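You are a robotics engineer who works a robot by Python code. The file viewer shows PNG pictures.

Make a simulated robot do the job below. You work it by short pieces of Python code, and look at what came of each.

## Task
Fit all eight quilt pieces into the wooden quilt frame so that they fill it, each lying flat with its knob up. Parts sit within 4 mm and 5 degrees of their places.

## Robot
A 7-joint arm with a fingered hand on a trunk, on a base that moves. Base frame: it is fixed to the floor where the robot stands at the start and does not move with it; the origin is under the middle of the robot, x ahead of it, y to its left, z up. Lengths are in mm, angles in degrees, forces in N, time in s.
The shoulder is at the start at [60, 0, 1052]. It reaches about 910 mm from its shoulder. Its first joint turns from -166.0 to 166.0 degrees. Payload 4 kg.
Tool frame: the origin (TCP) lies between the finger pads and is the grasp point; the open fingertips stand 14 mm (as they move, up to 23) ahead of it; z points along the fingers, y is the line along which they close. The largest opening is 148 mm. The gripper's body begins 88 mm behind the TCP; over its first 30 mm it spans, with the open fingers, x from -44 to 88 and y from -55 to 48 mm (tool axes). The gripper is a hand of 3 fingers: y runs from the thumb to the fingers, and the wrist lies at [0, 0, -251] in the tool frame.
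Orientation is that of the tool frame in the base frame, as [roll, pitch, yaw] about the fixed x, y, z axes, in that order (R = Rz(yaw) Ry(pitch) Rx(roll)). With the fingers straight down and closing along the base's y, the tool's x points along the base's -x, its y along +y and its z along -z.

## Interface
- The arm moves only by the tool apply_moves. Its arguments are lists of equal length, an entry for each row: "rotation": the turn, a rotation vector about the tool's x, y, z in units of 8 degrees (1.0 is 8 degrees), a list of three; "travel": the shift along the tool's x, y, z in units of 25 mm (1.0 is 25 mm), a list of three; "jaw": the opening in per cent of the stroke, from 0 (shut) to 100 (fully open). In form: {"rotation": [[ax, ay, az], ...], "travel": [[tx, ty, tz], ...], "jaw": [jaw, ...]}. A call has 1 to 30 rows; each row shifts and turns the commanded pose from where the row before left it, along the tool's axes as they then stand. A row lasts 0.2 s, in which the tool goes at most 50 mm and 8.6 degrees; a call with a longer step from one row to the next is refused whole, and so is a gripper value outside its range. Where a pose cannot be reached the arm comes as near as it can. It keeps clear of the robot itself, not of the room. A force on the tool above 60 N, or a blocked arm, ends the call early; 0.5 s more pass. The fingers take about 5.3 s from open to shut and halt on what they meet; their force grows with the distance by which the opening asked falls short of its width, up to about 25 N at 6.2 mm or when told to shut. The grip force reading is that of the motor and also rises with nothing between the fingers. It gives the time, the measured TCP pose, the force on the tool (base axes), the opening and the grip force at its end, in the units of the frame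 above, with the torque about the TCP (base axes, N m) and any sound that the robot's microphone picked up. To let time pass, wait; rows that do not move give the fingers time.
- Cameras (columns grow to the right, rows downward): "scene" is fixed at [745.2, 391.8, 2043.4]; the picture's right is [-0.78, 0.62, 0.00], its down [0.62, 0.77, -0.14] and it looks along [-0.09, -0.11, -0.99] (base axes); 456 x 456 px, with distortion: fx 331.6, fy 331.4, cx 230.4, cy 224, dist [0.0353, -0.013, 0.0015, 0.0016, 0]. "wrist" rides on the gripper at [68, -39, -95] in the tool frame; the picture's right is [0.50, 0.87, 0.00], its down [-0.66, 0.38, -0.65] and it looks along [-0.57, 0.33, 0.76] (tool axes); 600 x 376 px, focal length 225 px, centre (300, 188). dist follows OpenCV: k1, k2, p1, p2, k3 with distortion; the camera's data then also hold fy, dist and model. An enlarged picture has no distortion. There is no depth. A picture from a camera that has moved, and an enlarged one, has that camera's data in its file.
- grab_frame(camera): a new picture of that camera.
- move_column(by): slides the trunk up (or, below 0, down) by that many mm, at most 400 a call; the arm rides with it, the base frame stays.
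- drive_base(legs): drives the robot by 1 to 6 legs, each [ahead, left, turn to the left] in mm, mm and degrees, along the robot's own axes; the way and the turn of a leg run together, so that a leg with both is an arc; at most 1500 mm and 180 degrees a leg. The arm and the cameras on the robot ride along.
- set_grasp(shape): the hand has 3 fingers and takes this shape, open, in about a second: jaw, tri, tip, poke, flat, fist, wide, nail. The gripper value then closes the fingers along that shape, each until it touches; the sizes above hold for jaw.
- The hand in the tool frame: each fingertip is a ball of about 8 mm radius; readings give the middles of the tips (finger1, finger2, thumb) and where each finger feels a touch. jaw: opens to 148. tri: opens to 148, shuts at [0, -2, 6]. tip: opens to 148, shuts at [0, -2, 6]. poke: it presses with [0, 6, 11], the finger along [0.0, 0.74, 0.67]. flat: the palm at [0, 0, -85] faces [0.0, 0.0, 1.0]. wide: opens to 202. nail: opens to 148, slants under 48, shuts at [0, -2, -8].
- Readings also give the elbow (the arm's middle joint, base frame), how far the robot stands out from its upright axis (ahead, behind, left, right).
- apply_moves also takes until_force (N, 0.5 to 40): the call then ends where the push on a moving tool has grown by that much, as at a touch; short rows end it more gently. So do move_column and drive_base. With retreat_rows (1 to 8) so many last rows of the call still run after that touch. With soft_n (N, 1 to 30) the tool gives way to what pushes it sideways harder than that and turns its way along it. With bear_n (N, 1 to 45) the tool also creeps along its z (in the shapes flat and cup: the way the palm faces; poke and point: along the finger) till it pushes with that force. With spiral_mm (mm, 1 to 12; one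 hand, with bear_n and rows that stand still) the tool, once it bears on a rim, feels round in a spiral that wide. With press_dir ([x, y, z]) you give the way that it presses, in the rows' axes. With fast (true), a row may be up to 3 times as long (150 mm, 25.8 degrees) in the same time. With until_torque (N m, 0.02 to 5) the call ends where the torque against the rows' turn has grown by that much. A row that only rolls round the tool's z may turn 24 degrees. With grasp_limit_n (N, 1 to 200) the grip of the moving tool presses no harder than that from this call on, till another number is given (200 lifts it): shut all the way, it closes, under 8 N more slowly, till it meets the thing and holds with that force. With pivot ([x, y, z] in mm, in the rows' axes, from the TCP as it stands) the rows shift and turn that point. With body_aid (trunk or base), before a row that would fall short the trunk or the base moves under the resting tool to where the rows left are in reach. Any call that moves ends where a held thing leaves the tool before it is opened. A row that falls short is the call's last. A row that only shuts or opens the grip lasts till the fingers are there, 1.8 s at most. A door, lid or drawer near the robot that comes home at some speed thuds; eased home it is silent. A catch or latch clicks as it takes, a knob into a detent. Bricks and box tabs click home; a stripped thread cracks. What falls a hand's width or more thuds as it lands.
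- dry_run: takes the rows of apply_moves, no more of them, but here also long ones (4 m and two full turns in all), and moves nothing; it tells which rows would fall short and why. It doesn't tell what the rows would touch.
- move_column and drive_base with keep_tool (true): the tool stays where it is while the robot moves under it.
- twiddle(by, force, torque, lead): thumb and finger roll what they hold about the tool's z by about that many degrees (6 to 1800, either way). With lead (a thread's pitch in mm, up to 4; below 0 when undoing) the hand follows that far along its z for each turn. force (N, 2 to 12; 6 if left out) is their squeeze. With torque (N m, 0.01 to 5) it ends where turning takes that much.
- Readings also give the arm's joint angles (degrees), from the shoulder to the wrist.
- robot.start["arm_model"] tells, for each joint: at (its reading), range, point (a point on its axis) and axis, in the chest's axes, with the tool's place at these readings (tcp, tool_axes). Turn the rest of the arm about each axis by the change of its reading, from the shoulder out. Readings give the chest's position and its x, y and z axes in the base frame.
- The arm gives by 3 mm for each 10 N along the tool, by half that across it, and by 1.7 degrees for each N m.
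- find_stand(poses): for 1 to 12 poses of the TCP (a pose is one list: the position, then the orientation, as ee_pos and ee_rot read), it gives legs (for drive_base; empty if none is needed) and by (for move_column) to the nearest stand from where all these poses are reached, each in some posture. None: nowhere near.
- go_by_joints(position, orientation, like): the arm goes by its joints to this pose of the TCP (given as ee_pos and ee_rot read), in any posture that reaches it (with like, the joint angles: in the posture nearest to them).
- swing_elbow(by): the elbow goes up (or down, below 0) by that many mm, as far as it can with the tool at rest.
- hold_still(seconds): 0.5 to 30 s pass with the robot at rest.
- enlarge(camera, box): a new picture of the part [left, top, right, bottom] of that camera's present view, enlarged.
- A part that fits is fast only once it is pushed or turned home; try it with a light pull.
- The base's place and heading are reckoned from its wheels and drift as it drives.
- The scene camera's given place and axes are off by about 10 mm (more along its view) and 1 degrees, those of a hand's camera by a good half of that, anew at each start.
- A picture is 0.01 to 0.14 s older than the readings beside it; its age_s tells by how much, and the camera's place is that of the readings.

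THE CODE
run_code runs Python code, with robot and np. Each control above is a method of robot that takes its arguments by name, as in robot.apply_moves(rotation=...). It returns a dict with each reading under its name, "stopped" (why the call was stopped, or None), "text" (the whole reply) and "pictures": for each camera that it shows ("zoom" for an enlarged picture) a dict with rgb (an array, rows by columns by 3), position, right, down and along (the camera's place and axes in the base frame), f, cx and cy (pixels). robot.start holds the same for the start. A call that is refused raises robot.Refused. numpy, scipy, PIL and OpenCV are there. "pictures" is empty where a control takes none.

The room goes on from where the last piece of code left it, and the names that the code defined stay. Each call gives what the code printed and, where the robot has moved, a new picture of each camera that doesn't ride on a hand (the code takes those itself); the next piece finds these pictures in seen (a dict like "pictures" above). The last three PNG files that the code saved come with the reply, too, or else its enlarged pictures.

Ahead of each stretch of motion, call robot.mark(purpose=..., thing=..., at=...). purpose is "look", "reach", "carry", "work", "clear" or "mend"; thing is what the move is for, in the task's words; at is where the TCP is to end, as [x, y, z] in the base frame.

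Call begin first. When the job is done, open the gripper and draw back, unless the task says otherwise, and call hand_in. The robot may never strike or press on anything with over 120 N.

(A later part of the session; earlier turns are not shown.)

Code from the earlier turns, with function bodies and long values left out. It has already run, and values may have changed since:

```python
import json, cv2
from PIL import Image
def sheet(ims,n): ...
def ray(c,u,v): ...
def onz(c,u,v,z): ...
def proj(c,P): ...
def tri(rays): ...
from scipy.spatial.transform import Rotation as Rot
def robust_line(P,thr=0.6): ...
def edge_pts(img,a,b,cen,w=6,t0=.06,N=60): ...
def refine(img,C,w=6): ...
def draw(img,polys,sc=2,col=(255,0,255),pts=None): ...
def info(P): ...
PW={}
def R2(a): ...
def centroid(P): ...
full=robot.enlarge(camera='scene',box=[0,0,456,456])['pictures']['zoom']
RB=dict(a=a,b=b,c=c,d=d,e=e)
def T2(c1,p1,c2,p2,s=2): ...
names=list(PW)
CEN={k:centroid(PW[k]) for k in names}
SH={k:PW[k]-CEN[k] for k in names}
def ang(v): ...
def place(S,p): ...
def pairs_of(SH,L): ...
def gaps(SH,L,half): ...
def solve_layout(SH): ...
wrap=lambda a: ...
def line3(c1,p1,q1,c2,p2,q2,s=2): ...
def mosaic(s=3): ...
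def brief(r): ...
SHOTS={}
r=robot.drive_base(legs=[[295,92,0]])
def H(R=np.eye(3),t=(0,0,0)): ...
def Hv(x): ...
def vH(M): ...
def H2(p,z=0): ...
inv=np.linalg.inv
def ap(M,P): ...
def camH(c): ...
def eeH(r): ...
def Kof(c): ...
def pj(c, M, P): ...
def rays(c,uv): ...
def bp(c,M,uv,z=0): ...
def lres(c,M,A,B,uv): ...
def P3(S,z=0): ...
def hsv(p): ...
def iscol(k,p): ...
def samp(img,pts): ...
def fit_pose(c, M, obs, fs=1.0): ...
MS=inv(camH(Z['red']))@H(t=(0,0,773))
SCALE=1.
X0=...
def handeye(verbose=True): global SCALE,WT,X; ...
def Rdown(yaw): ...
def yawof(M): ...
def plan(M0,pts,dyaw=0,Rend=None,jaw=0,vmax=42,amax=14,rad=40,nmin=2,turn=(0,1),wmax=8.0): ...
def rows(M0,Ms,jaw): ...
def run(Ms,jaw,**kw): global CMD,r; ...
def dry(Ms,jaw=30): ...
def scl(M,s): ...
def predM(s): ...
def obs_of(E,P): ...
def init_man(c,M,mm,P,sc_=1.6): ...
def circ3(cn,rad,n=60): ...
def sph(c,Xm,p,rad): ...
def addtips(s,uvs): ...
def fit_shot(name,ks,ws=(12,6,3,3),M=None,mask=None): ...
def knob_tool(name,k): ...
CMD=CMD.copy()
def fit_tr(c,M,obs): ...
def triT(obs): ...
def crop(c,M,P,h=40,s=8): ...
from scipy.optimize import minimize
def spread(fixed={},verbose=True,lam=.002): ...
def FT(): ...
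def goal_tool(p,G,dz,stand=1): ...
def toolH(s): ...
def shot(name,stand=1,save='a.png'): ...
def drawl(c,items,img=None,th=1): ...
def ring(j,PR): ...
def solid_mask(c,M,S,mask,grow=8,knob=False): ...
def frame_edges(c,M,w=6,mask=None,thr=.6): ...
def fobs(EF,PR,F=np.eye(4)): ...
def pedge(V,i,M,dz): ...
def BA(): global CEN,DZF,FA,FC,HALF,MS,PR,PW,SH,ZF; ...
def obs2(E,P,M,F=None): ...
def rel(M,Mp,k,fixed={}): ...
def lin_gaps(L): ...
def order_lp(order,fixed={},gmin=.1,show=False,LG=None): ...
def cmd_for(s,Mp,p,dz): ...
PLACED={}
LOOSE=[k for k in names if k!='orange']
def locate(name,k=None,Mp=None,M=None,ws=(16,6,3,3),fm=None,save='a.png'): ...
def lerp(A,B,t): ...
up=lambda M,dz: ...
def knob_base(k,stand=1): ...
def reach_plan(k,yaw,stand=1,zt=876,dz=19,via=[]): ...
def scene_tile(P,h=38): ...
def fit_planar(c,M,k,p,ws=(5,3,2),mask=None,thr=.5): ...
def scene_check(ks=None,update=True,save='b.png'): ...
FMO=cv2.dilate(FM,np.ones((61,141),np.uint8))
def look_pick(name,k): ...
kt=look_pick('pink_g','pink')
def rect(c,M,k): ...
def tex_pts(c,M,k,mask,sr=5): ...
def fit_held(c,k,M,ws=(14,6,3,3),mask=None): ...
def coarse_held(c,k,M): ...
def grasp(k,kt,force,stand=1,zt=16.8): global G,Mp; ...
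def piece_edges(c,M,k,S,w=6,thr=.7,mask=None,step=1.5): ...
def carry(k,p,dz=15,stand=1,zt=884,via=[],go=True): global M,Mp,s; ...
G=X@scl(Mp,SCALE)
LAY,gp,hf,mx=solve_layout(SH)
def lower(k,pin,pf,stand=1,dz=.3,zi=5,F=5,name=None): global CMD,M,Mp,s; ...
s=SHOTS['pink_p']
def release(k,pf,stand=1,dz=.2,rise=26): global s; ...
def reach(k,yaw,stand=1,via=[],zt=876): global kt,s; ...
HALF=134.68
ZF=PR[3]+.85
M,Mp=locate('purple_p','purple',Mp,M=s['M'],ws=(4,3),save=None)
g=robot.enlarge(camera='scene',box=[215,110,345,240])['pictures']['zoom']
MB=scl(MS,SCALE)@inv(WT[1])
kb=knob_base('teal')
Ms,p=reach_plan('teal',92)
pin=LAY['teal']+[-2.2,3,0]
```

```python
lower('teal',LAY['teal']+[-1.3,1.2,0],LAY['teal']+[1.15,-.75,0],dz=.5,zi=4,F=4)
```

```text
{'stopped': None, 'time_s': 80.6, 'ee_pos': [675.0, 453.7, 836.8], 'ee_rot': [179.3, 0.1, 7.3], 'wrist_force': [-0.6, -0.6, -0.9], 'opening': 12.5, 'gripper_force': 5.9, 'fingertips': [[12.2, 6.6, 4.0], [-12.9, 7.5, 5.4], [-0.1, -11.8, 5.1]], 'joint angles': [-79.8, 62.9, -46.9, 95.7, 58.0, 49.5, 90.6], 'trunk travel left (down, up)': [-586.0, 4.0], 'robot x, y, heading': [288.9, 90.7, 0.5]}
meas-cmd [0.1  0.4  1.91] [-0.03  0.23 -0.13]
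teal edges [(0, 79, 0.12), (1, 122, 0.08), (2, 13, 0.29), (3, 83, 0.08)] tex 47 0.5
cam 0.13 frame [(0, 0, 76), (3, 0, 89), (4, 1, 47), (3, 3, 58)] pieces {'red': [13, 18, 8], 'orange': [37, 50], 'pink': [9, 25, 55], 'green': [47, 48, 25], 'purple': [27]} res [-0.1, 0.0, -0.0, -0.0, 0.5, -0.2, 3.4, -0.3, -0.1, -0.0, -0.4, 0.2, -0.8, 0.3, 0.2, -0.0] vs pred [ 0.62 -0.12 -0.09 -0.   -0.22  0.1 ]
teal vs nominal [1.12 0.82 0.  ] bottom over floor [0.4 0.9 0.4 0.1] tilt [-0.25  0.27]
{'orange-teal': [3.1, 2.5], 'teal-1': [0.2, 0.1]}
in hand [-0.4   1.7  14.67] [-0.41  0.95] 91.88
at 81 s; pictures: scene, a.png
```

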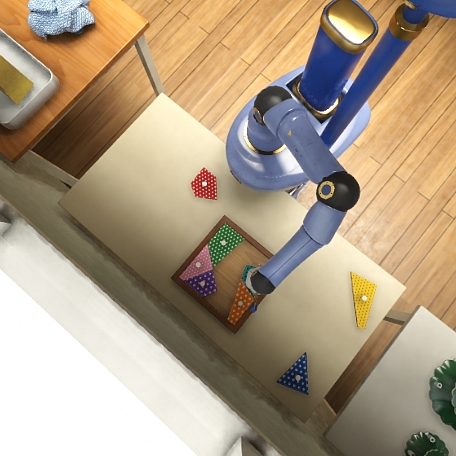

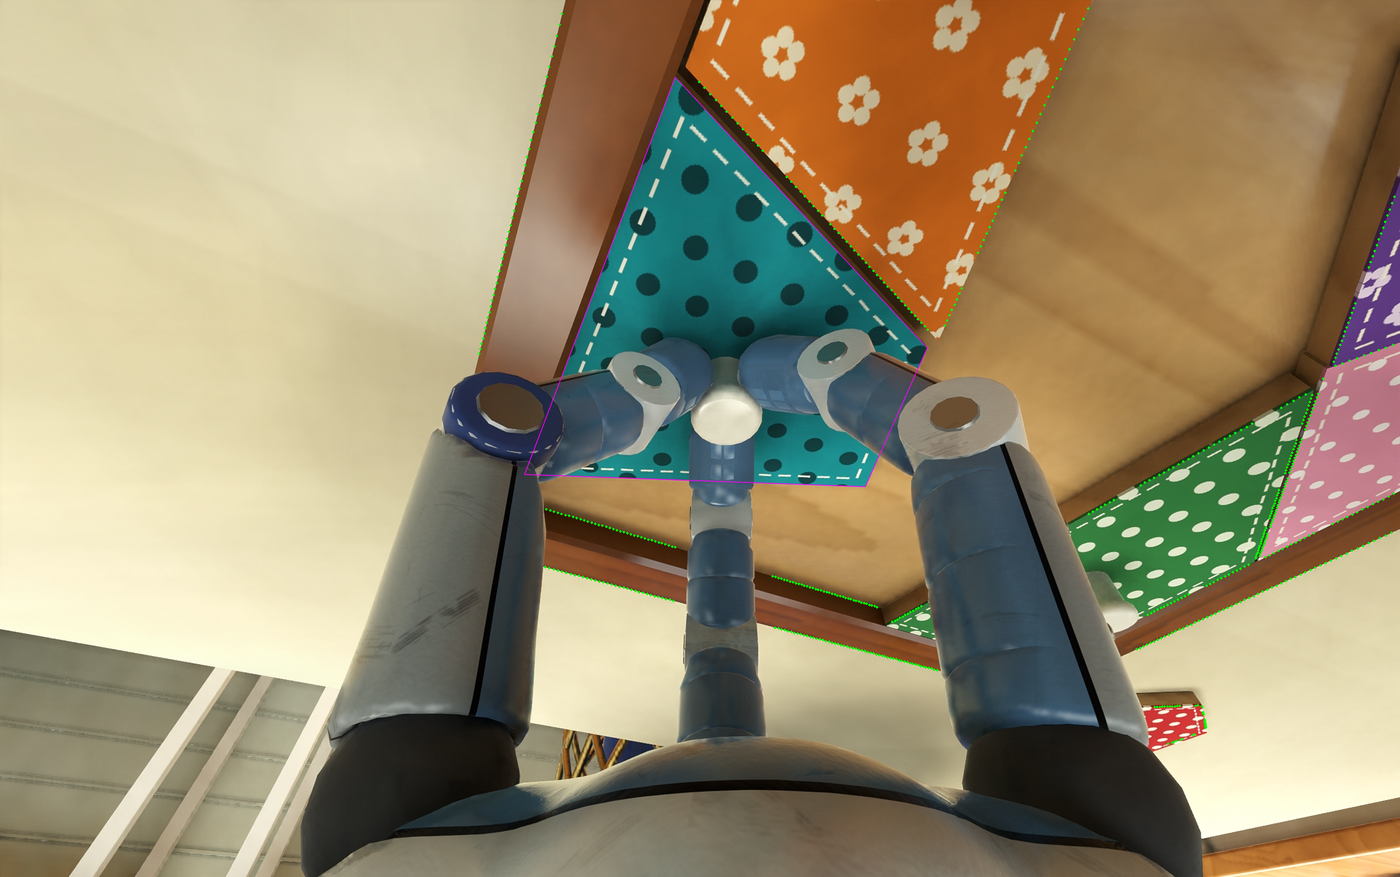

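```python
release('teal',LAY['teal']+[1.15,-1.1,0],dz=0.3)
g=robot.enlarge(camera='wrist',box=[200,255,330,337])['pictures']['zoom']
Image.fromarray(g['rgb']).save('b.png')
```

```text
{'stopped': None, 'time_s': 84.2, 'ee_pos': [678.4, 454.6, 860.7], 'ee_rot': [179.3, 0.1, 7.2], 'wrist_force': [1.1, 0.3, -0.2], 'opening': 48.6, 'gripper_force': 0.0, 'fingertips': [[28.1, 16.1, 5.7], [-27.7, 15.8, 5.4], [0.2, -31.3, 4.9]], 'joint angles': [-80.6, 60.3, -48.6, 96.0, 55.6, 51.5, 91.8], 'trunk travel left (down, up)': [-586.0, 4.0], 'robot x, y, heading': [288.9, 90.7, 0.5]}
meas-cmd [ 1.63  0.83 -0.01] [ 0.12  0.12 -0.23]
None
cam 0.16 frame [(0, 0, 23), (3, 0, 40), (4, 1, 53), (3, 3, 54)] pieces {'orange': [35], 'pink': [23, 38, 54], 'green': [19, 48, 12], 'purple': [39, 21]} res [-0.2, 0.0, 0.0, 0.0, -0.2, 0.2, -0.4, 0.2, -0.8, 0.2, 0.4, -0.0, 0.2] vs pred [ 0.2   0.2   0.3   0.12 -0.06  0.04]
teal vs nominal [ 1.1  -0.26  0.01] err 0.08 bias -0.02 [(0, 69), (1, 106)]
at 84 s; pictures: scene, a.png, b.png
```

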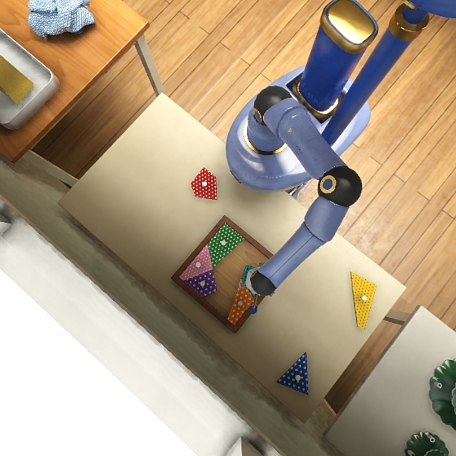

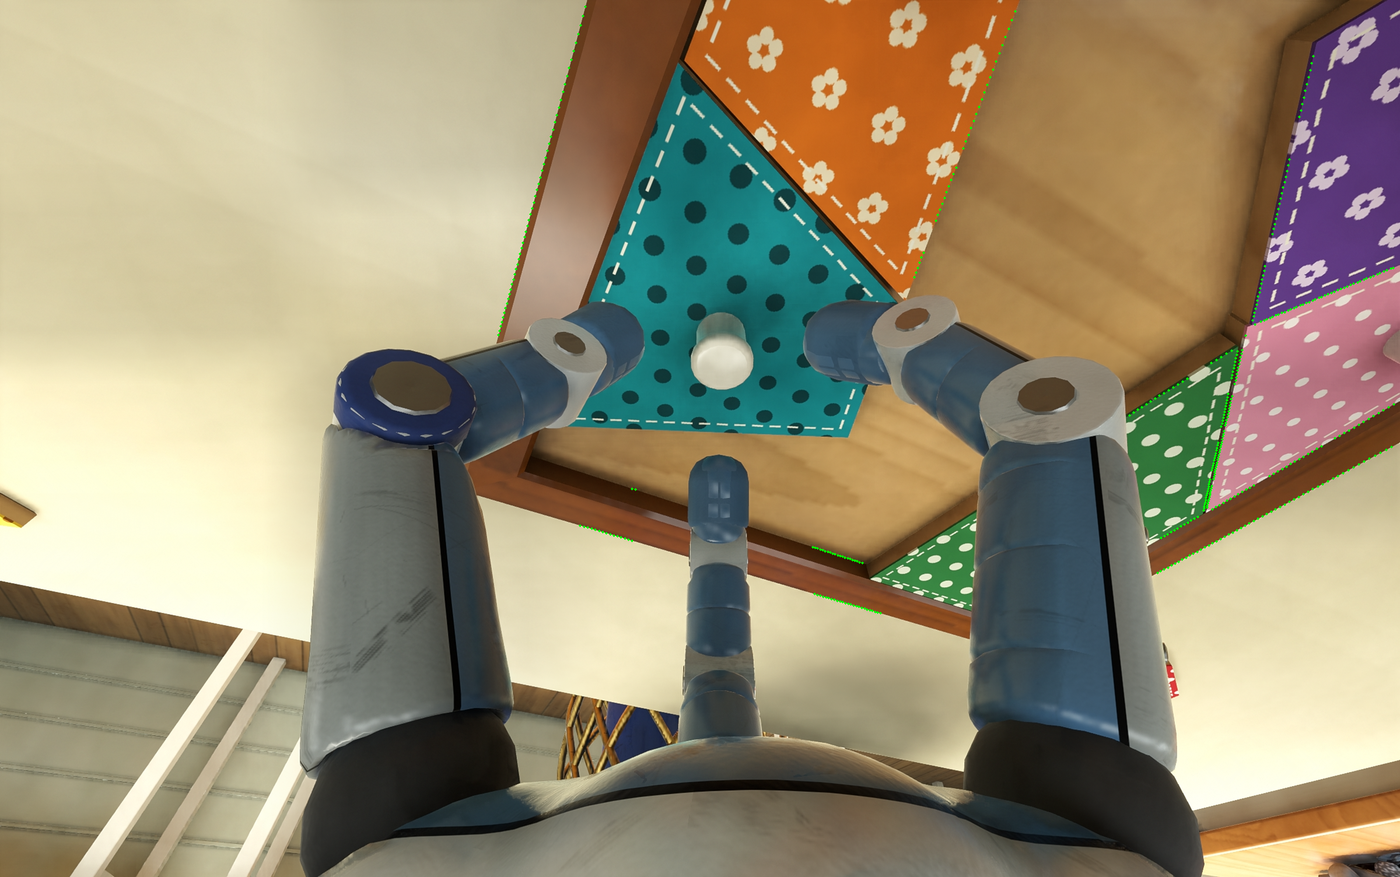

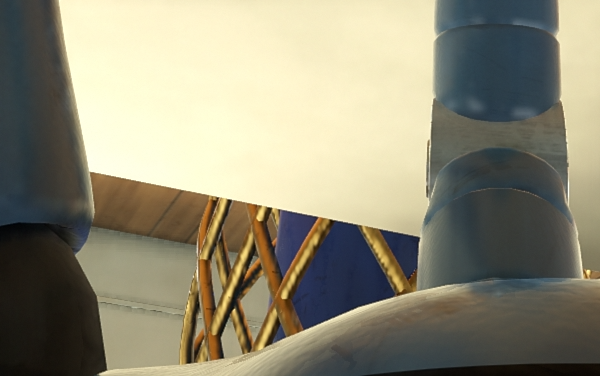

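```python
handeye(False)
uv_=lambda P:(np.atleast_2d(P)[:,:2]@R2(-11.4).T).round(0).tolist()
s_=SHOTS['up'];MBu=scl(s_['M'],SCALE)@inv(WT[1]);MB=scl(MS,SCALE)@inv(WT[1])
print('feet',uv_(bp(s_['cam'],MBu,np.array([(632,92),(650,100),(648,122),(1080,292),(1092,276),(1450,433),(1465,426)])*1.6,0)))
print('table',uv_(bp(full,MB,np.array([(162,93),(405,287),(307,419),(60,203)]),799.5)))
MB0=scl(MS,SCALE)@inv(WT[0])
print('wheel',bp(RB['d'],MB0,np.array([(625,700),(530,795),(385,730),(85,310),(110,425),(690,560),(735,470)])/2,80).round(0).tolist())
print({k:uv_(knob_base(k)) for k in LOOSE},uv_(np.array([345,90.])))
c=SHOTS['up']['cam']['rgb'];Image.fromarray(cv2.resize(c[380:900,1650:2400],None,fx=1.6,fy=1.6,interpolation=cv2.INTER_CUBIC)).save('a.png')
for nm,s_ in SHOTS.items():
    if 'M' in s_ and 'cmd' in s_:
        T_=WT[1]@inv(scl(s_['M'],SCALE))@inv(X);print(f'{nm:10s}',(T_[:3,3]-s_['cmd'][:3,3]).round(1),vH(T_@inv(s_['cmd']))[3:].round(2),'read',((camH(s_['cam'])@inv(X0))[:3,3]/2+eeH(s_['r'])[:3,3]/2-s_['cmd'][:3,3]).round(1),s_['r']['joint angles'])
```

```text
feet [[443.0, -419.0], [445.0, -382.0], [483.0, -378.0], [493.0, 683.0], [451.0, 682.0], [494.0, 1970.0], [463.0, 1982.0]]
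table [[422.0, -445.0], [426.0, 736.0], [1002.0, 737.0], [1005.0, -442.0]]
wheel [[7.0, 252.0, 80.0], [117.0, 263.0, 80.0], [172.0, 150.0, 80.0], [134.0, -276.0, 80.0], [181.0, -186.0, 80.0], [-110.0, 197.0, 80.0], [-189.0, 162.0, 80.0]]
{'red': [[601.0, -66.0]], 'yellow': [[556.0, 642.0]], 'blue': [[917.0, 626.0]]} [[356.0, 20.0]]
orange_h   [ 1.  -0.3 -0.2] [0.01 0.02 0.01] read [ 0.6 -0.5  0.2] [39.0, 29.9, -10.0, 132.0, 15.3, 19.1, -152.2]
orange_g   [-0.7 -0.7 -0.2] [ 0.   -0.    0.01] read [-0.4  0.3 -0.1] [45.7, 39.8, -3.6, 130.5, 13.2, 10.0, -151.5]
orange_p   [-1.  -0.3 -0.8] [ 0.03  0.09 -0.04] read [-1.9  1.  -0.1] [-41.4, 59.2, 1.7, 73.0, -3.7, 47.2, -120.3]
orange_d   [-1.1 -0.2 -0.1] [-0.2  -0.08 -0.03] read [-1.2  0.4  0.2] [-41.2, 61.8, 2.0, 71.2, -3.6, 46.5, -119.9]
orange_r   [-0.9 -0.1 -0.2] [-0.23 -0.07 -0.03] read [-2.1  0.3  0.6] [-41.2, 61.6, 2.1, 71.2, -3.6, 46.7, -119.9]
orange_u   [ 0.4 -2.   0.2] [-0.14 -0.11 -0.04] read [-0.4 -1.2  0.3] [-40.8, 58.4, 2.4, 72.3, -3.8, 48.7, -120.0]
pink_g     [ 0.3  0.2 -1. ] [-0.13  0.01  0.01] read [-1.   0.3 -0.8] [6.2, 66.1, -8.3, 64.1, 9.5, 50.4, -125.2]
pink_p     [-1.2 -0.3 -0.4] [ 0.02 -0.19 -0.09] read [-1.5 -0.3 -0.3] [-47.1, 55.5, -34.4, 95.2, 42.7, 42.6, 7.5]
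pink_d     [ 0.1 -0.1  0.8] [-0.06 -0.12 -0.25] read [-0.4 -0.5  1.4] [-45.0, 56.6, -32.7, 95.0, 43.9, 40.5, 5.2]
pink_u     [-0.9  0.1 -0.9] [ 0.12 -0.03 -0.17] read [-1.6  0.7 -0.5] [-45.7, 53.8, -33.8, 95.8, 42.2, 42.8, 6.1]
green_g    [-2.3 -0.6 -1.2] [ 0.18 -0.03 -0.06] read [-2.5 -1.7 -0.6] [4.2, 51.8, -30.8, 108.9, 47.7, 33.3, -46.5]
green_p    [-0.9  0.4  2.3] [-0.11  0.18 -0.05] read [-1.3  0.5  3. ] [-60.8, 46.5, -37.9, 119.1, 52.5, 33.4, 27.9]
green_d    [-0.3  0.6  1.8] [ 0.02 -0.07  0.12] read [-0.5  0.6  2.1] [-57.9, 47.8, -34.6, 119.7, 55.2, 29.8, 23.7]
green_u    [0.7 0.2 0.5] [ 0.   -0.1   0.15] read [ 1.2 -0.3  1.4] [-60.4, 44.7, -38.0, 120.6, 51.6, 32.4, 26.5]
purple_g   [-0.5  2.2  0.4] [-0.04  0.02 -0.1 ] read [-0.2  2.4  0.7] [-21.4, 61.3, -22.4, 78.6, 27.7, 45.6, -44.3]
purple_p   [0.4 0.3 2. ] [0.03 0.07 0.23] read [ 0.5 -0.3  2. ] [-51.0, 63.6, -39.0, 79.0, 43.7, 53.7, 38.6]
purple_d   [0.4 0.  1.4] [0.04 0.04 0.09] read [0.7 0.1 1.7] [-50.3, 64.5, -38.0, 80.4, 44.9, 50.0, 37.4]
purple_u   [-0.7  1.8  1. ] [-0.09  0.01  0.15] read [-1.1  1.5  1.3] [-51.3, 61.6, -39.2, 81.3, 43.3, 51.9, 38.3]
teal_g     [ 0.7 -0.5  0.9] [-0.04 -0.1  -0.04] read [0.9 0.7 0.6] [-70.4, 36.3, -5.1, 141.7, 53.5, 3.5, 11.5]
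teal_p     [1.9 0.9 0.7] [-0.23  0.11 -0.16] read [0.8 0.7 1.5] [-79.9, 61.3, -48.1, 96.0, 56.8, 51.5, 90.3]
teal_d     [0.4 0.4 0.5] [-0.04  0.27 -0.14] read [0.1 0.5 1.2] [-79.8, 62.9, -46.9, 95.7, 58.0, 49.5, 90.6]
teal_u     [ 0.2  0.2 -0.2] [ 0.19  0.1  -0.14] read [0.7 0.8 0.5] [-80.6, 60.3, -48.6, 96.0, 55.6, 51.5, 91.8]
at 84 s; pictures: a.png
```

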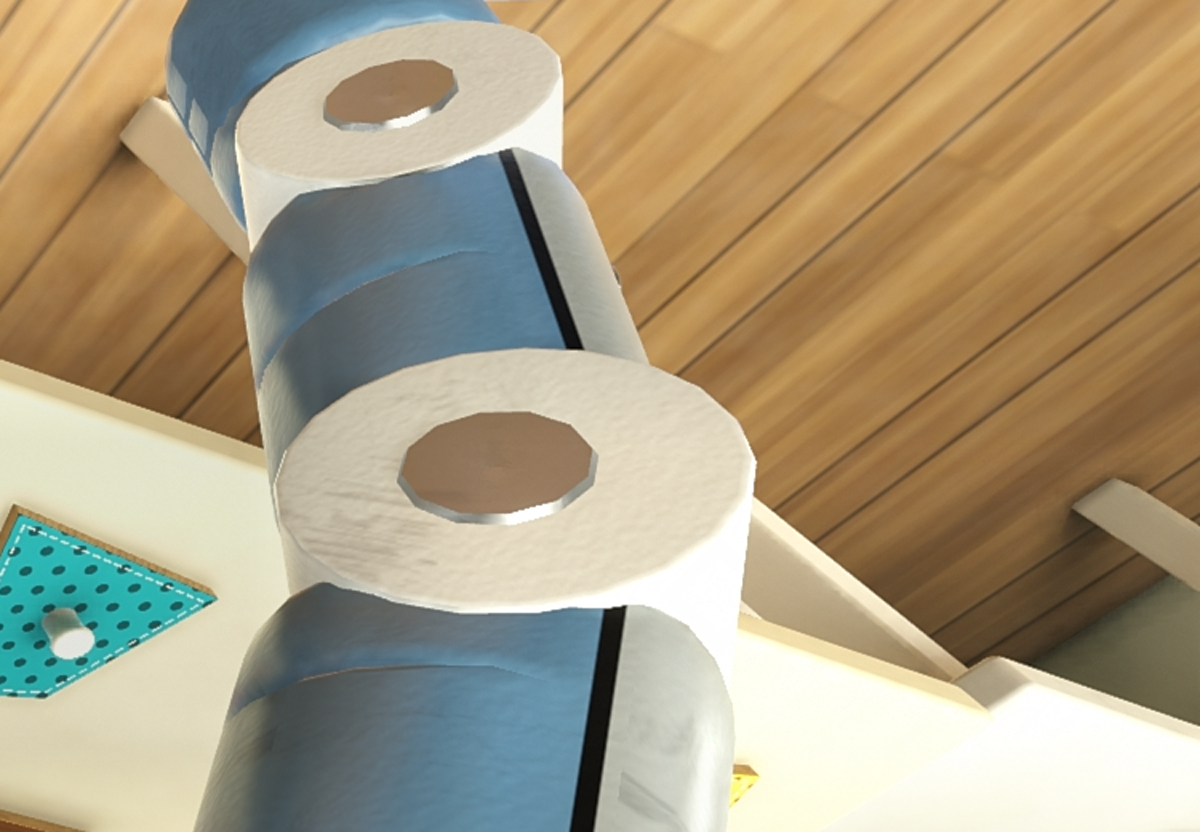

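```python
robot.mark(purpose='clear',thing='teal quilt piece',at=up(CMD,24)[:3,3].tolist())
run([up(CMD,z) for z in (7,18,24)],32)
r0=r;s0=shot('B0',1,None)
robot.mark(purpose='reach',thing='blue quilt piece',at=(knob_base('blue')+[0,0,19]).tolist())
r=robot.drive_base(legs=[[-46,342,0]]);brief(r);print(r0['chest position'],r0['chest axes'],r['chest position'],r['chest axes'])
chH=lambda r:H(Rot.from_euler('z',ang(r['chest axes'][0]),degrees=True).as_matrix(),[*r['chest position'][:2],0])
CMD=chH(r)@inv(chH(r0))@CMD;print(CMD[:3,3],yawof(CMD))
WT[2]=WT[1].copy();s=shot('B',2)
scene_check()
```

```text
{'stopped': None, 'time_s': 85.3, 'ee_pos': [675.7, 456.1, 885.8], 'ee_rot': [179.4, 0.1, 7.2], 'wrist_force': [-0.2, 0.3, -1.2], 'opening': 48.6, 'gripper_force': 0.0, 'fingertips': [[28.1, 16.1, 5.7], [-27.7, 15.8, 5.4], [0.2, -31.3, 4.9]], 'joint angles': [-81.7, 57.8, -50.3, 96.3, 53.4, 53.6, 93.2], 'trunk travel left (down, up)': [-586.0, 4.0], 'robot x, y, heading': [288.9, 90.7, 0.5]}
meas-cmd [-1.07  2.33  1.09] [ 0.22  0.13 -0.23]
{'stopped': None, 'time_s': 88.6, 'ee_pos': [627.6, 791.4, 885.0], 'ee_rot': [179.4, 0.1, 7.3], 'wrist_force': [0.5, 0.0, 0.9], 'opening': 48.6, 'gripper_force': 0.1, 'fingertips': [[28.1, 16.1, 5.7], [-27.7, 15.8, 5.4], [0.2, -31.3, 4.9]], 'joint angles': [-81.6, 57.8, -50.3, 96.2, 53.4, 53.6, 93.2], 'trunk travel left (down, up)': [-587.0, 3.0], 'robot x, y, heading': [235.9, 425.4, 0.4]}
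[284.0, 89.3, 1151.9] [[1.0, 0.0091, -0.0001], [-0.0091, 1.0, -0.0003], [0.0, 0.0003, 1.0]] [235.6, 425.1, 1151.5] [[0.9999, 0.0112, 0.0001], [-0.0112, 0.9999, -0.0004], [-0.0001, 0.0004, 1.0]]
[627.60209154 790.39635469 884.71066549] 7.551842400757986
orange vs nominal [ 0.16 -0.95  0.33] err 0.06 bias -0.08 [(0, 147), (1, 87), (2, 110), (3, 27)]
pink vs nominal [-1.13 -0.39  0.04] err 0.08 bias 0.05 [(0, 111), (1, 21), (2, 164), (3, 102)]
green vs nominal [-1.09  0.26  0.1 ] err 0.06 bias 0.09 [(0, 58), (1, 151), (2, 87), (3, 97)]
purple vs nominal [-2.27 -0.94  0.02] err 0.09 bias 0.22 [(0, 72), (1, 54), (2, 91), (3, 106)]
teal vs nominal [ 1.   -0.4  -0.03] err 0.06 bias -0.06 [(0, 100), (1, 82), (2, 46), (3, 100)]
{'orange-teal': [1.8, 1.2], 'green-pink': [1.2, 1.1], 'pink-purple': [-0.0, -0.2], 'green-0': [1.0, 0.7], 'teal-1': [0.3, 0.3], 'orange-1': [1.2, 0.5], 'orange-2': [0.4, 0.2], 'purple-2': [0.3, 0.2], 'pink-2': [0.7, 0.8], 'pink-3': [0.0, -0.0], 'green-3': [0.2, -0.1]}
frame res [(4, 0, 0.0), (4, 1, 0.0), (4, 2, 0.0), (4, 3, 0.1)]
at 89 s; pictures: scene, a.png, b.png
```

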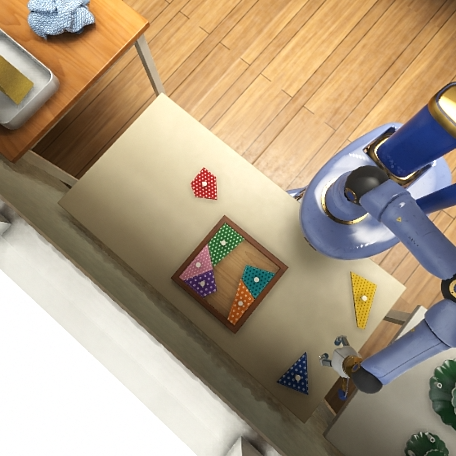

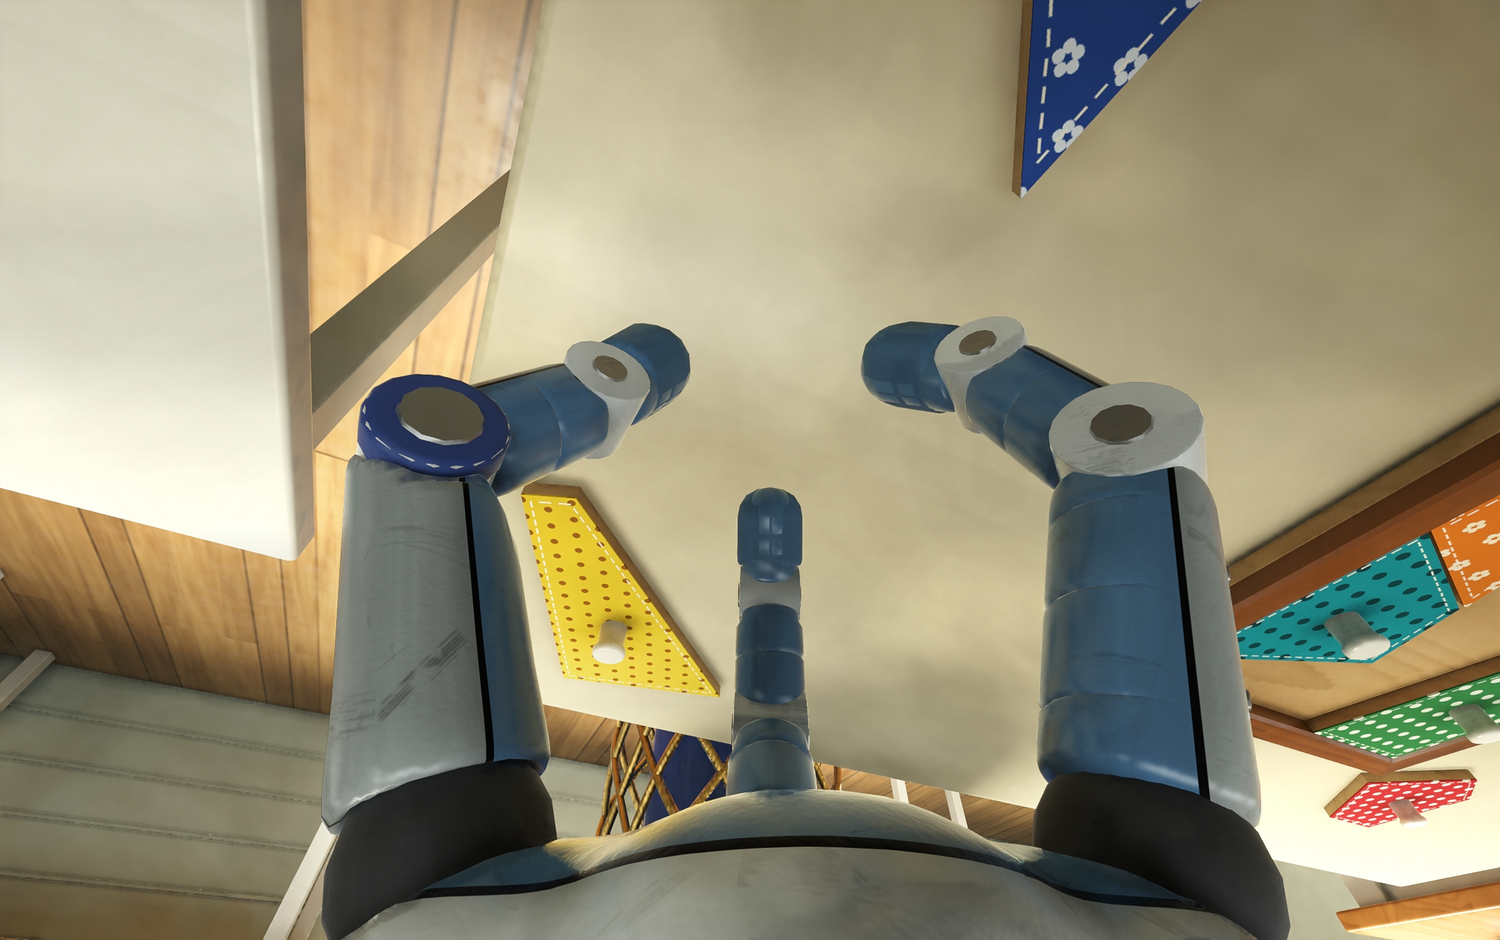

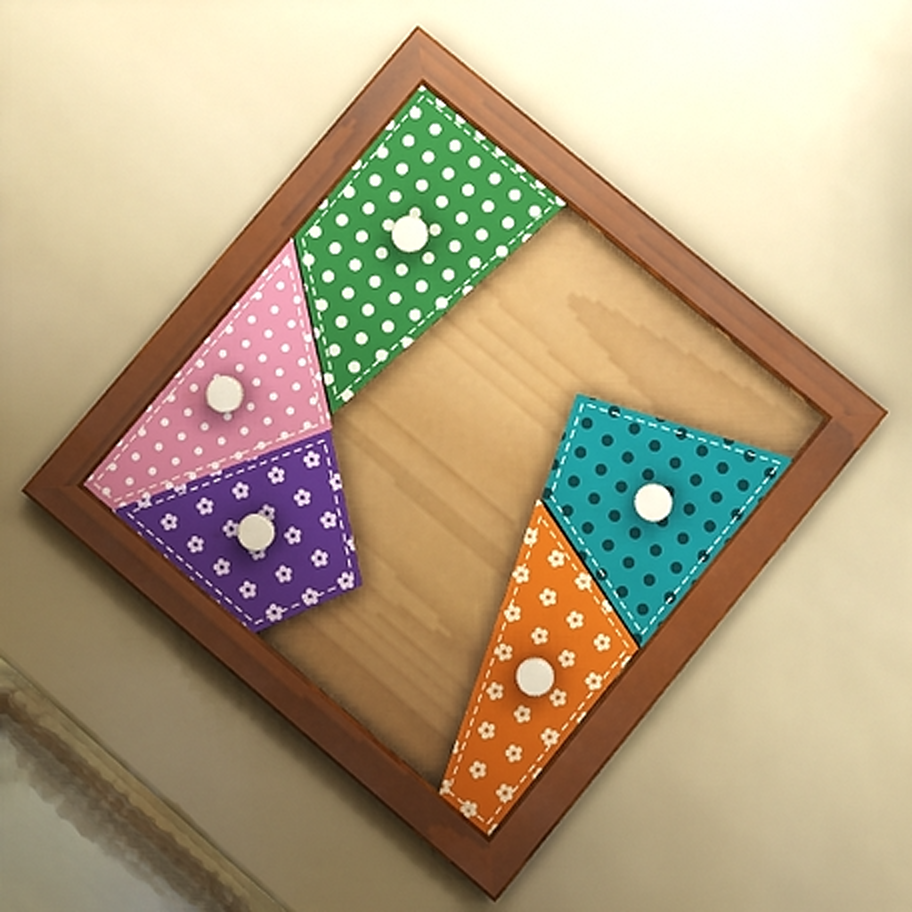

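```python
c=s['cam'];M0=init_man(c,predM(s),{'yellow':[(522,494),(577,497),(717,696),(563,678)],'blue':[(1022,197)]},PW)
M,_=locate('B',M=M0,ws=(16,6,3,3),fm=FMO)
handeye(False);print(vH(WT[2]@inv(WT[1])).round(2),{k:(knob_base(k,2)-knob_base(k,1)).round(1) for k in LOOSE})
for k in LOOSE:
    c_=scene_tile([*CEN[k],0]);E=piece_edges(c_,MS,k,PW[k],3,.5);print(k,[round(float(np.median(lres(c_,MS,*o))),2) for o in obs_of({k:E},PW)])
```

```text
cam 0.18 frame [(0, 0, 26), (3, 0, 63), (5, 1, 65), (3, 3, 29)] pieces {'red': [44, 13, 16, 19], 'yellow': [22, 43], 'blue': [29, 24], 'orange': [47, 11], 'green': [22, 47, 9], 'teal': [47, 13, 27]} res [-0.2, 0.0, -0.2, 0.1, 0.2, 0.3, -0.3, 2.4, 0.3, 0.2, 0.1, -0.2, 0.3, 2.8, -0.1, -0.1, 3.9, 0.2, -0.1, -0.1] vs pred [ 0.1  -4.43  0.53  0.06 -0.03  0.  ]
[ 0.52 -4.31  0.    0.    0.    0.  ] {'red': array([ 0.5, -4.3,  0. ]), 'yellow': array([ 0.5, -4.3,  0. ]), 'blue': array([ 0.5, -4.3,  0. ])}
red [0.01, 0.06, 0.15, -0.05, -0.22]
yellow [0.05, -0.34, -0.35, 0.02]
blue [0.17, 0.04, -0.07]
at 89 s; pictures: a.png
```

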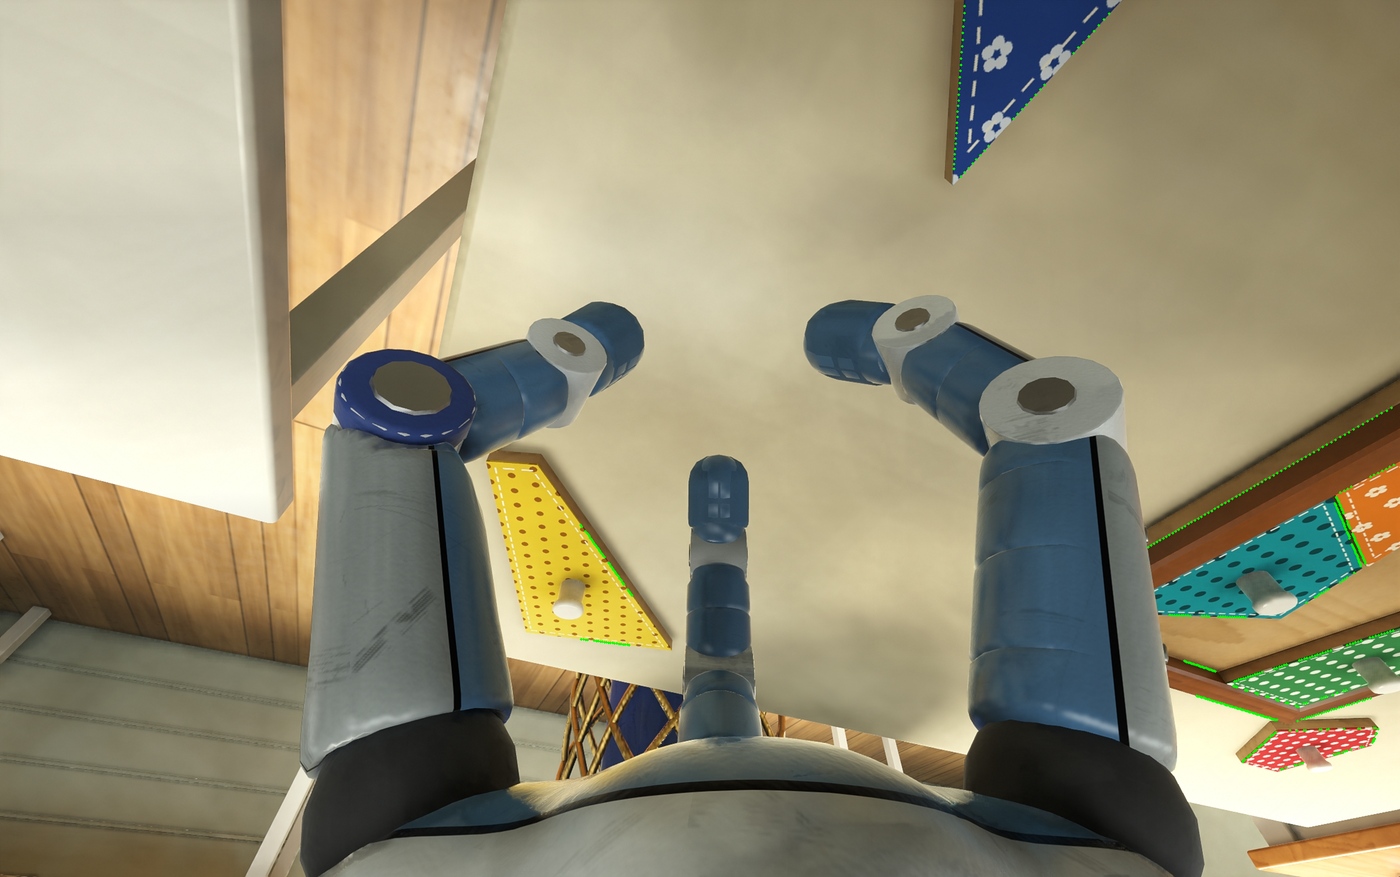

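```python
s['E']={k:piece_edges(s['cam'],s['M'],k,PW[k],3,step=1) for k in ('yellow','blue')}
def reach_plan(k,yaw,stand=1,zt=876,dz=19,via=[]):
    p0=CMD[:3,3];p=knob_base(k,stand)+[0,0,dz];dy=wrap(yaw-yawof(CMD))
    Ms=plan(CMD,([[p0[0],p0[1],zt]] if p0[2]<zt-3 else [])+[[*v,zt] for v in via]+[[p[0],p[1],zt],p],dy,rad=22,amax=8,turn=(.06,.93));print(p.round(1),round(dy),len(Ms));return Ms,p
reach('blue',62,2)
```

```text
[775.4 790.1 827.1] 54 12
{'stopped': None, 'time_s': 91.6, 'ee_pos': [775.1, 792.1, 826.6], 'ee_rot': [-179.8, -0.1, 61.9], 'wrist_force': [-0.4, -0.5, 0.8], 'opening': 38.0, 'gripper_force': 0.0, 'fingertips': [[22.8, 13.6, 6.6], [-24.0, 14.2, 5.8], [-0.4, -27.3, 5.4]], 'joint angles': [-54.4, 73.4, -38.0, 60.2, 43.6, 59.3, 44.6], 'trunk travel left (down, up)': [-587.0, 3.0], 'robot x, y, heading': [236.0, 425.2, 0.4]}
meas-cmd [-0.26  1.97 -0.51] [ 0.18  0.13 -0.1 ]
None
blue 0.15 [(0, 39), (1, 69), (2, 73)] knob in tool [-0.64  0.45 17.84]
at 92 s; pictures: scene, a.png
```

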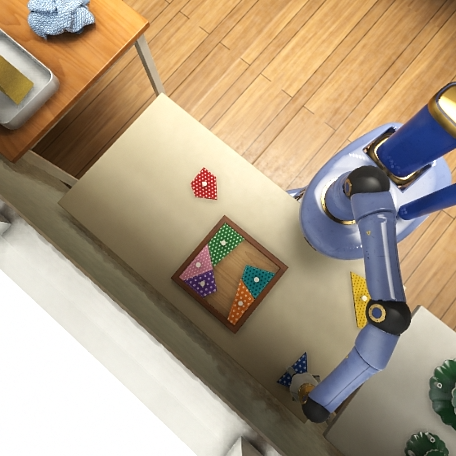

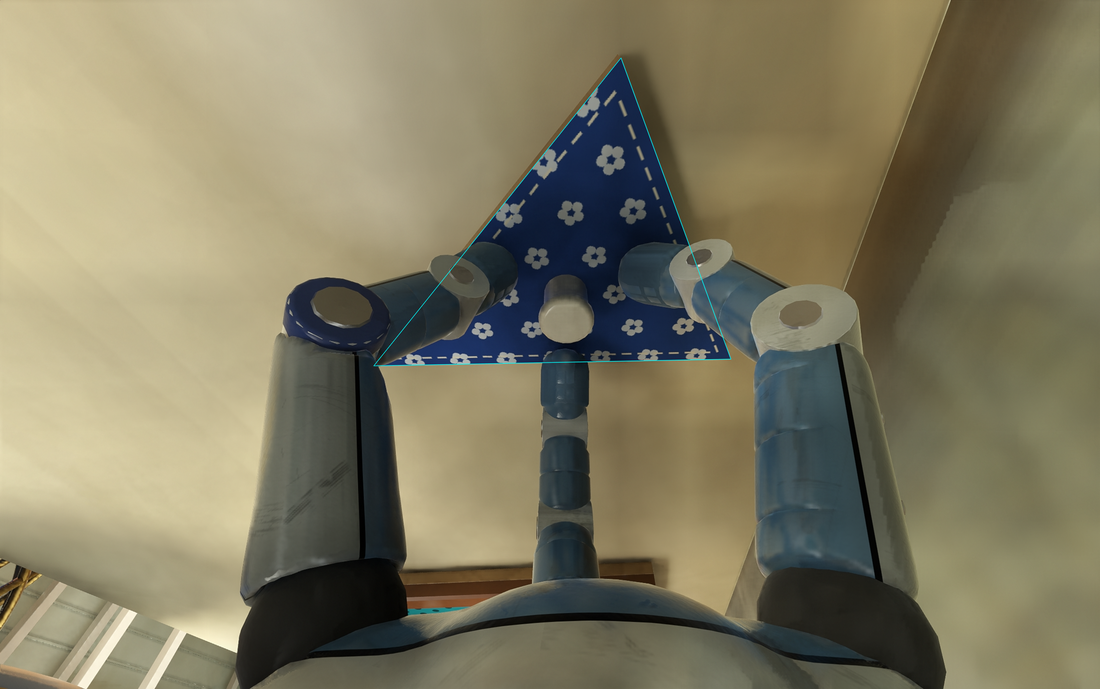

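```python
old={k:SH[k].copy() for k in names};zf=ZF
for n_ in ('purple_p','purple_d','teal_p','teal_d'):SHOTS[n_]['noba']=True
BA();ZF=zf;HALF=134.68;handeye(False);LAY,gp,hf,mx=solve_layout(SH);print('gap',gp,'half',hf,'maxres',mx,SCALE,{k:np.abs(SH[k]-old[k]).max().round(2) for k in names})
scene_check(save='c.png')
robot.mark(purpose='reach',thing='blue quilt piece',at=up(CMD,-1)[:3,3].tolist())
grasp('blue',kt,6,2)
assert r['gripper_force']>4 and np.abs(G[:2,3]).max()<3 and np.abs(np.degrees(G[:2,2])).max()<4
fin,ins=order_lp('blue yellow red'.split(),PLACED,show=True)
def best_insert(k):
    f=lambda x:np.log(np.exp(-4*np.concatenate([np.array(v)+(0 if isinstance(a_[1],str) else .15) for a_,v in gaps(SH,{**PLACED,k:LAY[k]+x},HALF).items() if k in a_])).sum())
    x=minimize(f,np.zeros(3)).x;print('insert',x.round(2),{a_:np.round(v,1).tolist() for a_,v in gaps(SH,{**PLACED,k:LAY[k]+x},HALF).items() if k in a_});return LAY[k]+x
def carry(k,p,dz=15,stand=2,zt=884,via=[]):
    global Mp,M,s
    Mg=goal_tool(p,G,dz,stand);dy=wrap(yawof(Mg)-yawof(CMD));p0=CMD[:3,3];p1=Mg[:3,3];print(p1.round(1),round(dy,1))
    Ms=plan(CMD,[[p0[0],p0[1],zt]]+[[*v,zt] for v in via]+[[p1[0],p1[1],zt],p1+[0,0,6]],dy,Mg[:3,:3],rad=35,amax=7,turn=(.04,.97))+[up(Mg,3.5),up(Mg,1.5),Mg]
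    t=robot.dry_run(**rows(CMD,Ms,0))['text'];print(len(Ms),t);assert t.startswith('every row')
    robot.mark(purpose='carry',thing=k+' quilt piece',at=p1.tolist());run(Ms,0)
    s=shot(k+'_p',stand,None);M,Mp=locate(k+'_p',k,Mp)
pin=best_insert('blue');carry('blue',pin,16)
```

```text
BA med 0.075 dz,bias [0.04 0.12 0.04] [747.4  390.99] 11.604 [134.39 156.91   2.21   3.3   12.16  14.59]
gap 0.6513754155262705 half 133.5641036256356 maxres 0.180846557408183 0.9688673832664159 {'orange': 0.01, 'green': 0.02, 'red': 0.05, 'pink': 0.01, 'purple': 0.08, 'teal': 0.15, 'yellow': 0.08, 'blue': 0.07}
orange vs nominal [ 0.09 -0.95  0.35] err 0.06 bias -0.07 [(0, 148), (1, 87), (2, 110), (3, 27)]
pink vs nominal [-1.08 -0.34  0.04] err 0.07 bias 0.05 [(0, 110), (1, 21), (2, 164), (3, 102)]
green vs nominal [-1.02  0.21  0.11] err 0.07 bias 0.1 [(0, 58), (1, 153), (2, 87), (3, 96)]
purple vs nominal [-2.22 -0.91 -0.  ] err 0.09 bias 0.23 [(0, 72), (1, 53), (2, 92), (3, 106)]
teal vs nominal [ 0.91 -0.46 -0.04] err 0.09 bias -0.04 [(0, 102), (1, 83), (2, 49), (3, 98)]
{'orange-teal': [1.9, 1.2], 'green-pink': [1.2, 1.1], 'pink-purple': [0.0, -0.2], 'green-0': [1.0, 0.8], 'teal-1': [0.2, 0.3], 'orange-1': [1.3, 0.5], 'orange-2': [0.4, 0.2], 'purple-2': [0.3, 0.2], 'pink-2': [0.7, 0.8], 'pink-3': [0.0, -0.0], 'green-3': [0.2, -0.1]}
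frame res [(4, 0, 0.0), (4, 1, 0.0), (4, 2, 0.0), (4, 3, 0.1)]
{'stopped': None, 'time_s': 93.4, 'ee_pos': [775.0, 790.9, 826.0], 'ee_rot': [-179.9, -0.1, 61.9], 'wrist_force': [-0.1, -1.2, 0.8], 'opening': 12.8, 'gripper_force': 6.0, 'fingertips': [[11.6, 5.9, 4.8], [-13.2, 7.6, 5.0], [0.3, -11.7, 4.6]], 'joint angles': [-54.4, 73.4, -38.0, 60.3, 43.6, 59.2, 44.6], 'trunk travel left (down, up)': [-587.0, 3.0], 'robot x, y, heading': [235.9, 425.2, 0.4]}
meas-cmd [-0.74  1.02 -0.07] [ 0.14  0.04 -0.1 ]
[[5.9, 3.9, 3.4], [-8.1, 3.6, 4.3], [-0.1, -7.5, 3.9]]
coarse (-1.0, 15)
blue edges [(0, 86, 0.03), (1, 88, 0.1), (2, 58, 0.14)] tex 37 0.37
in hand [-1.24  0.64 14.79] [-0.83  1.32] 63.34
{'blue': 1.15, 'yellow': 1.34, 'red': 1.42}
   blue final [ 0.38 -0.84  0.13] insert [-1.1   0.23  0.15]
   yellow final [-1.53  0.31  0.04] insert [-0.32 -0.2   0.03]
   red final [-1.51 -0.78 -0.15] insert [-0.15  0.03  0.03]
insert [-1.06  0.27  0.28] {('blue', 'orange'): [1.3, 1.3], ('blue', 'purple'): [1.4, 1.2], ('blue', 2): [1.6, 1.0]}
[812.2 428.5 851.2] -18.2
20 every row is in reach
fingertips at the last pose, as now bent (base frame): [[822.0, 432.0, 845.0], [806.0, 414.0, 846.0], [802.0, 437.0, 845.0]]
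{'stopped': None, 'time_s': 97.7, 'ee_pos': [808.9, 428.7, 848.1], 'ee_rot': [178.8, 0.7, 43.5], 'wrist_force': [0.0, -0.7, -0.6], 'opening': 12.7, 'gripper_force': 6.2, 'fingertips': [[11.6, 5.9, 4.8], [-13.2, 7.6, 5.0], [-0.2, -12.7, 5.0]], 'joint angles': [-28.0, 60.3, -41.3, 90.6, 48.2, 47.9, 14.9], 'trunk travel left (down, up)': [-587.0, 3.0], 'robot x, y, heading': [235.9, 425.2, 0.4]}
meas-cmd [-3.32  0.22 -3.09] [ 0.19 -0.01 -0.3 ]
blue edges [(0, 89, 0.1), (1, 82, 0.15), (2, 57, 0.11)] tex 37 0.21
cam 0.12 frame [(0, 0, 84), (3, 0, 79), (4, 1, 68), (4, 2, 55), (3, 3, 101)] pieces {'red': [58, 15], 'orange': [58, 29, 40], 'pink': [26, 27], 'green': [41, 41], 'purple': [22], 'teal': [67, 35, 53]} res [-0.0, 0.1, 0.1, -0.0, -0.1, -0.0, 0.4, -0.1, -0.0, 0.1, 0.0, -0.1, -0.7, 0.1, 0.4, -0.3, 0.2, -0.1] vs pred [ 0.34  0.14  2.06  0.06 -0.01  0.13]
blue vs nominal [-0.92  1.05 -0.89] bottom over floor [13.8 11.9 12.7] tilt [ 0.38 -0.71]
{'blue-orange': [-0.8, 2.2], 'blue-purple': [-0.2, 0.7], 'blue-2': [1.3, 3.1]}
in hand [-1.45  0.56 15.1 ] [-0.03  1.26] 64.27
at 98 s; pictures: scene, c.png, a.png
```

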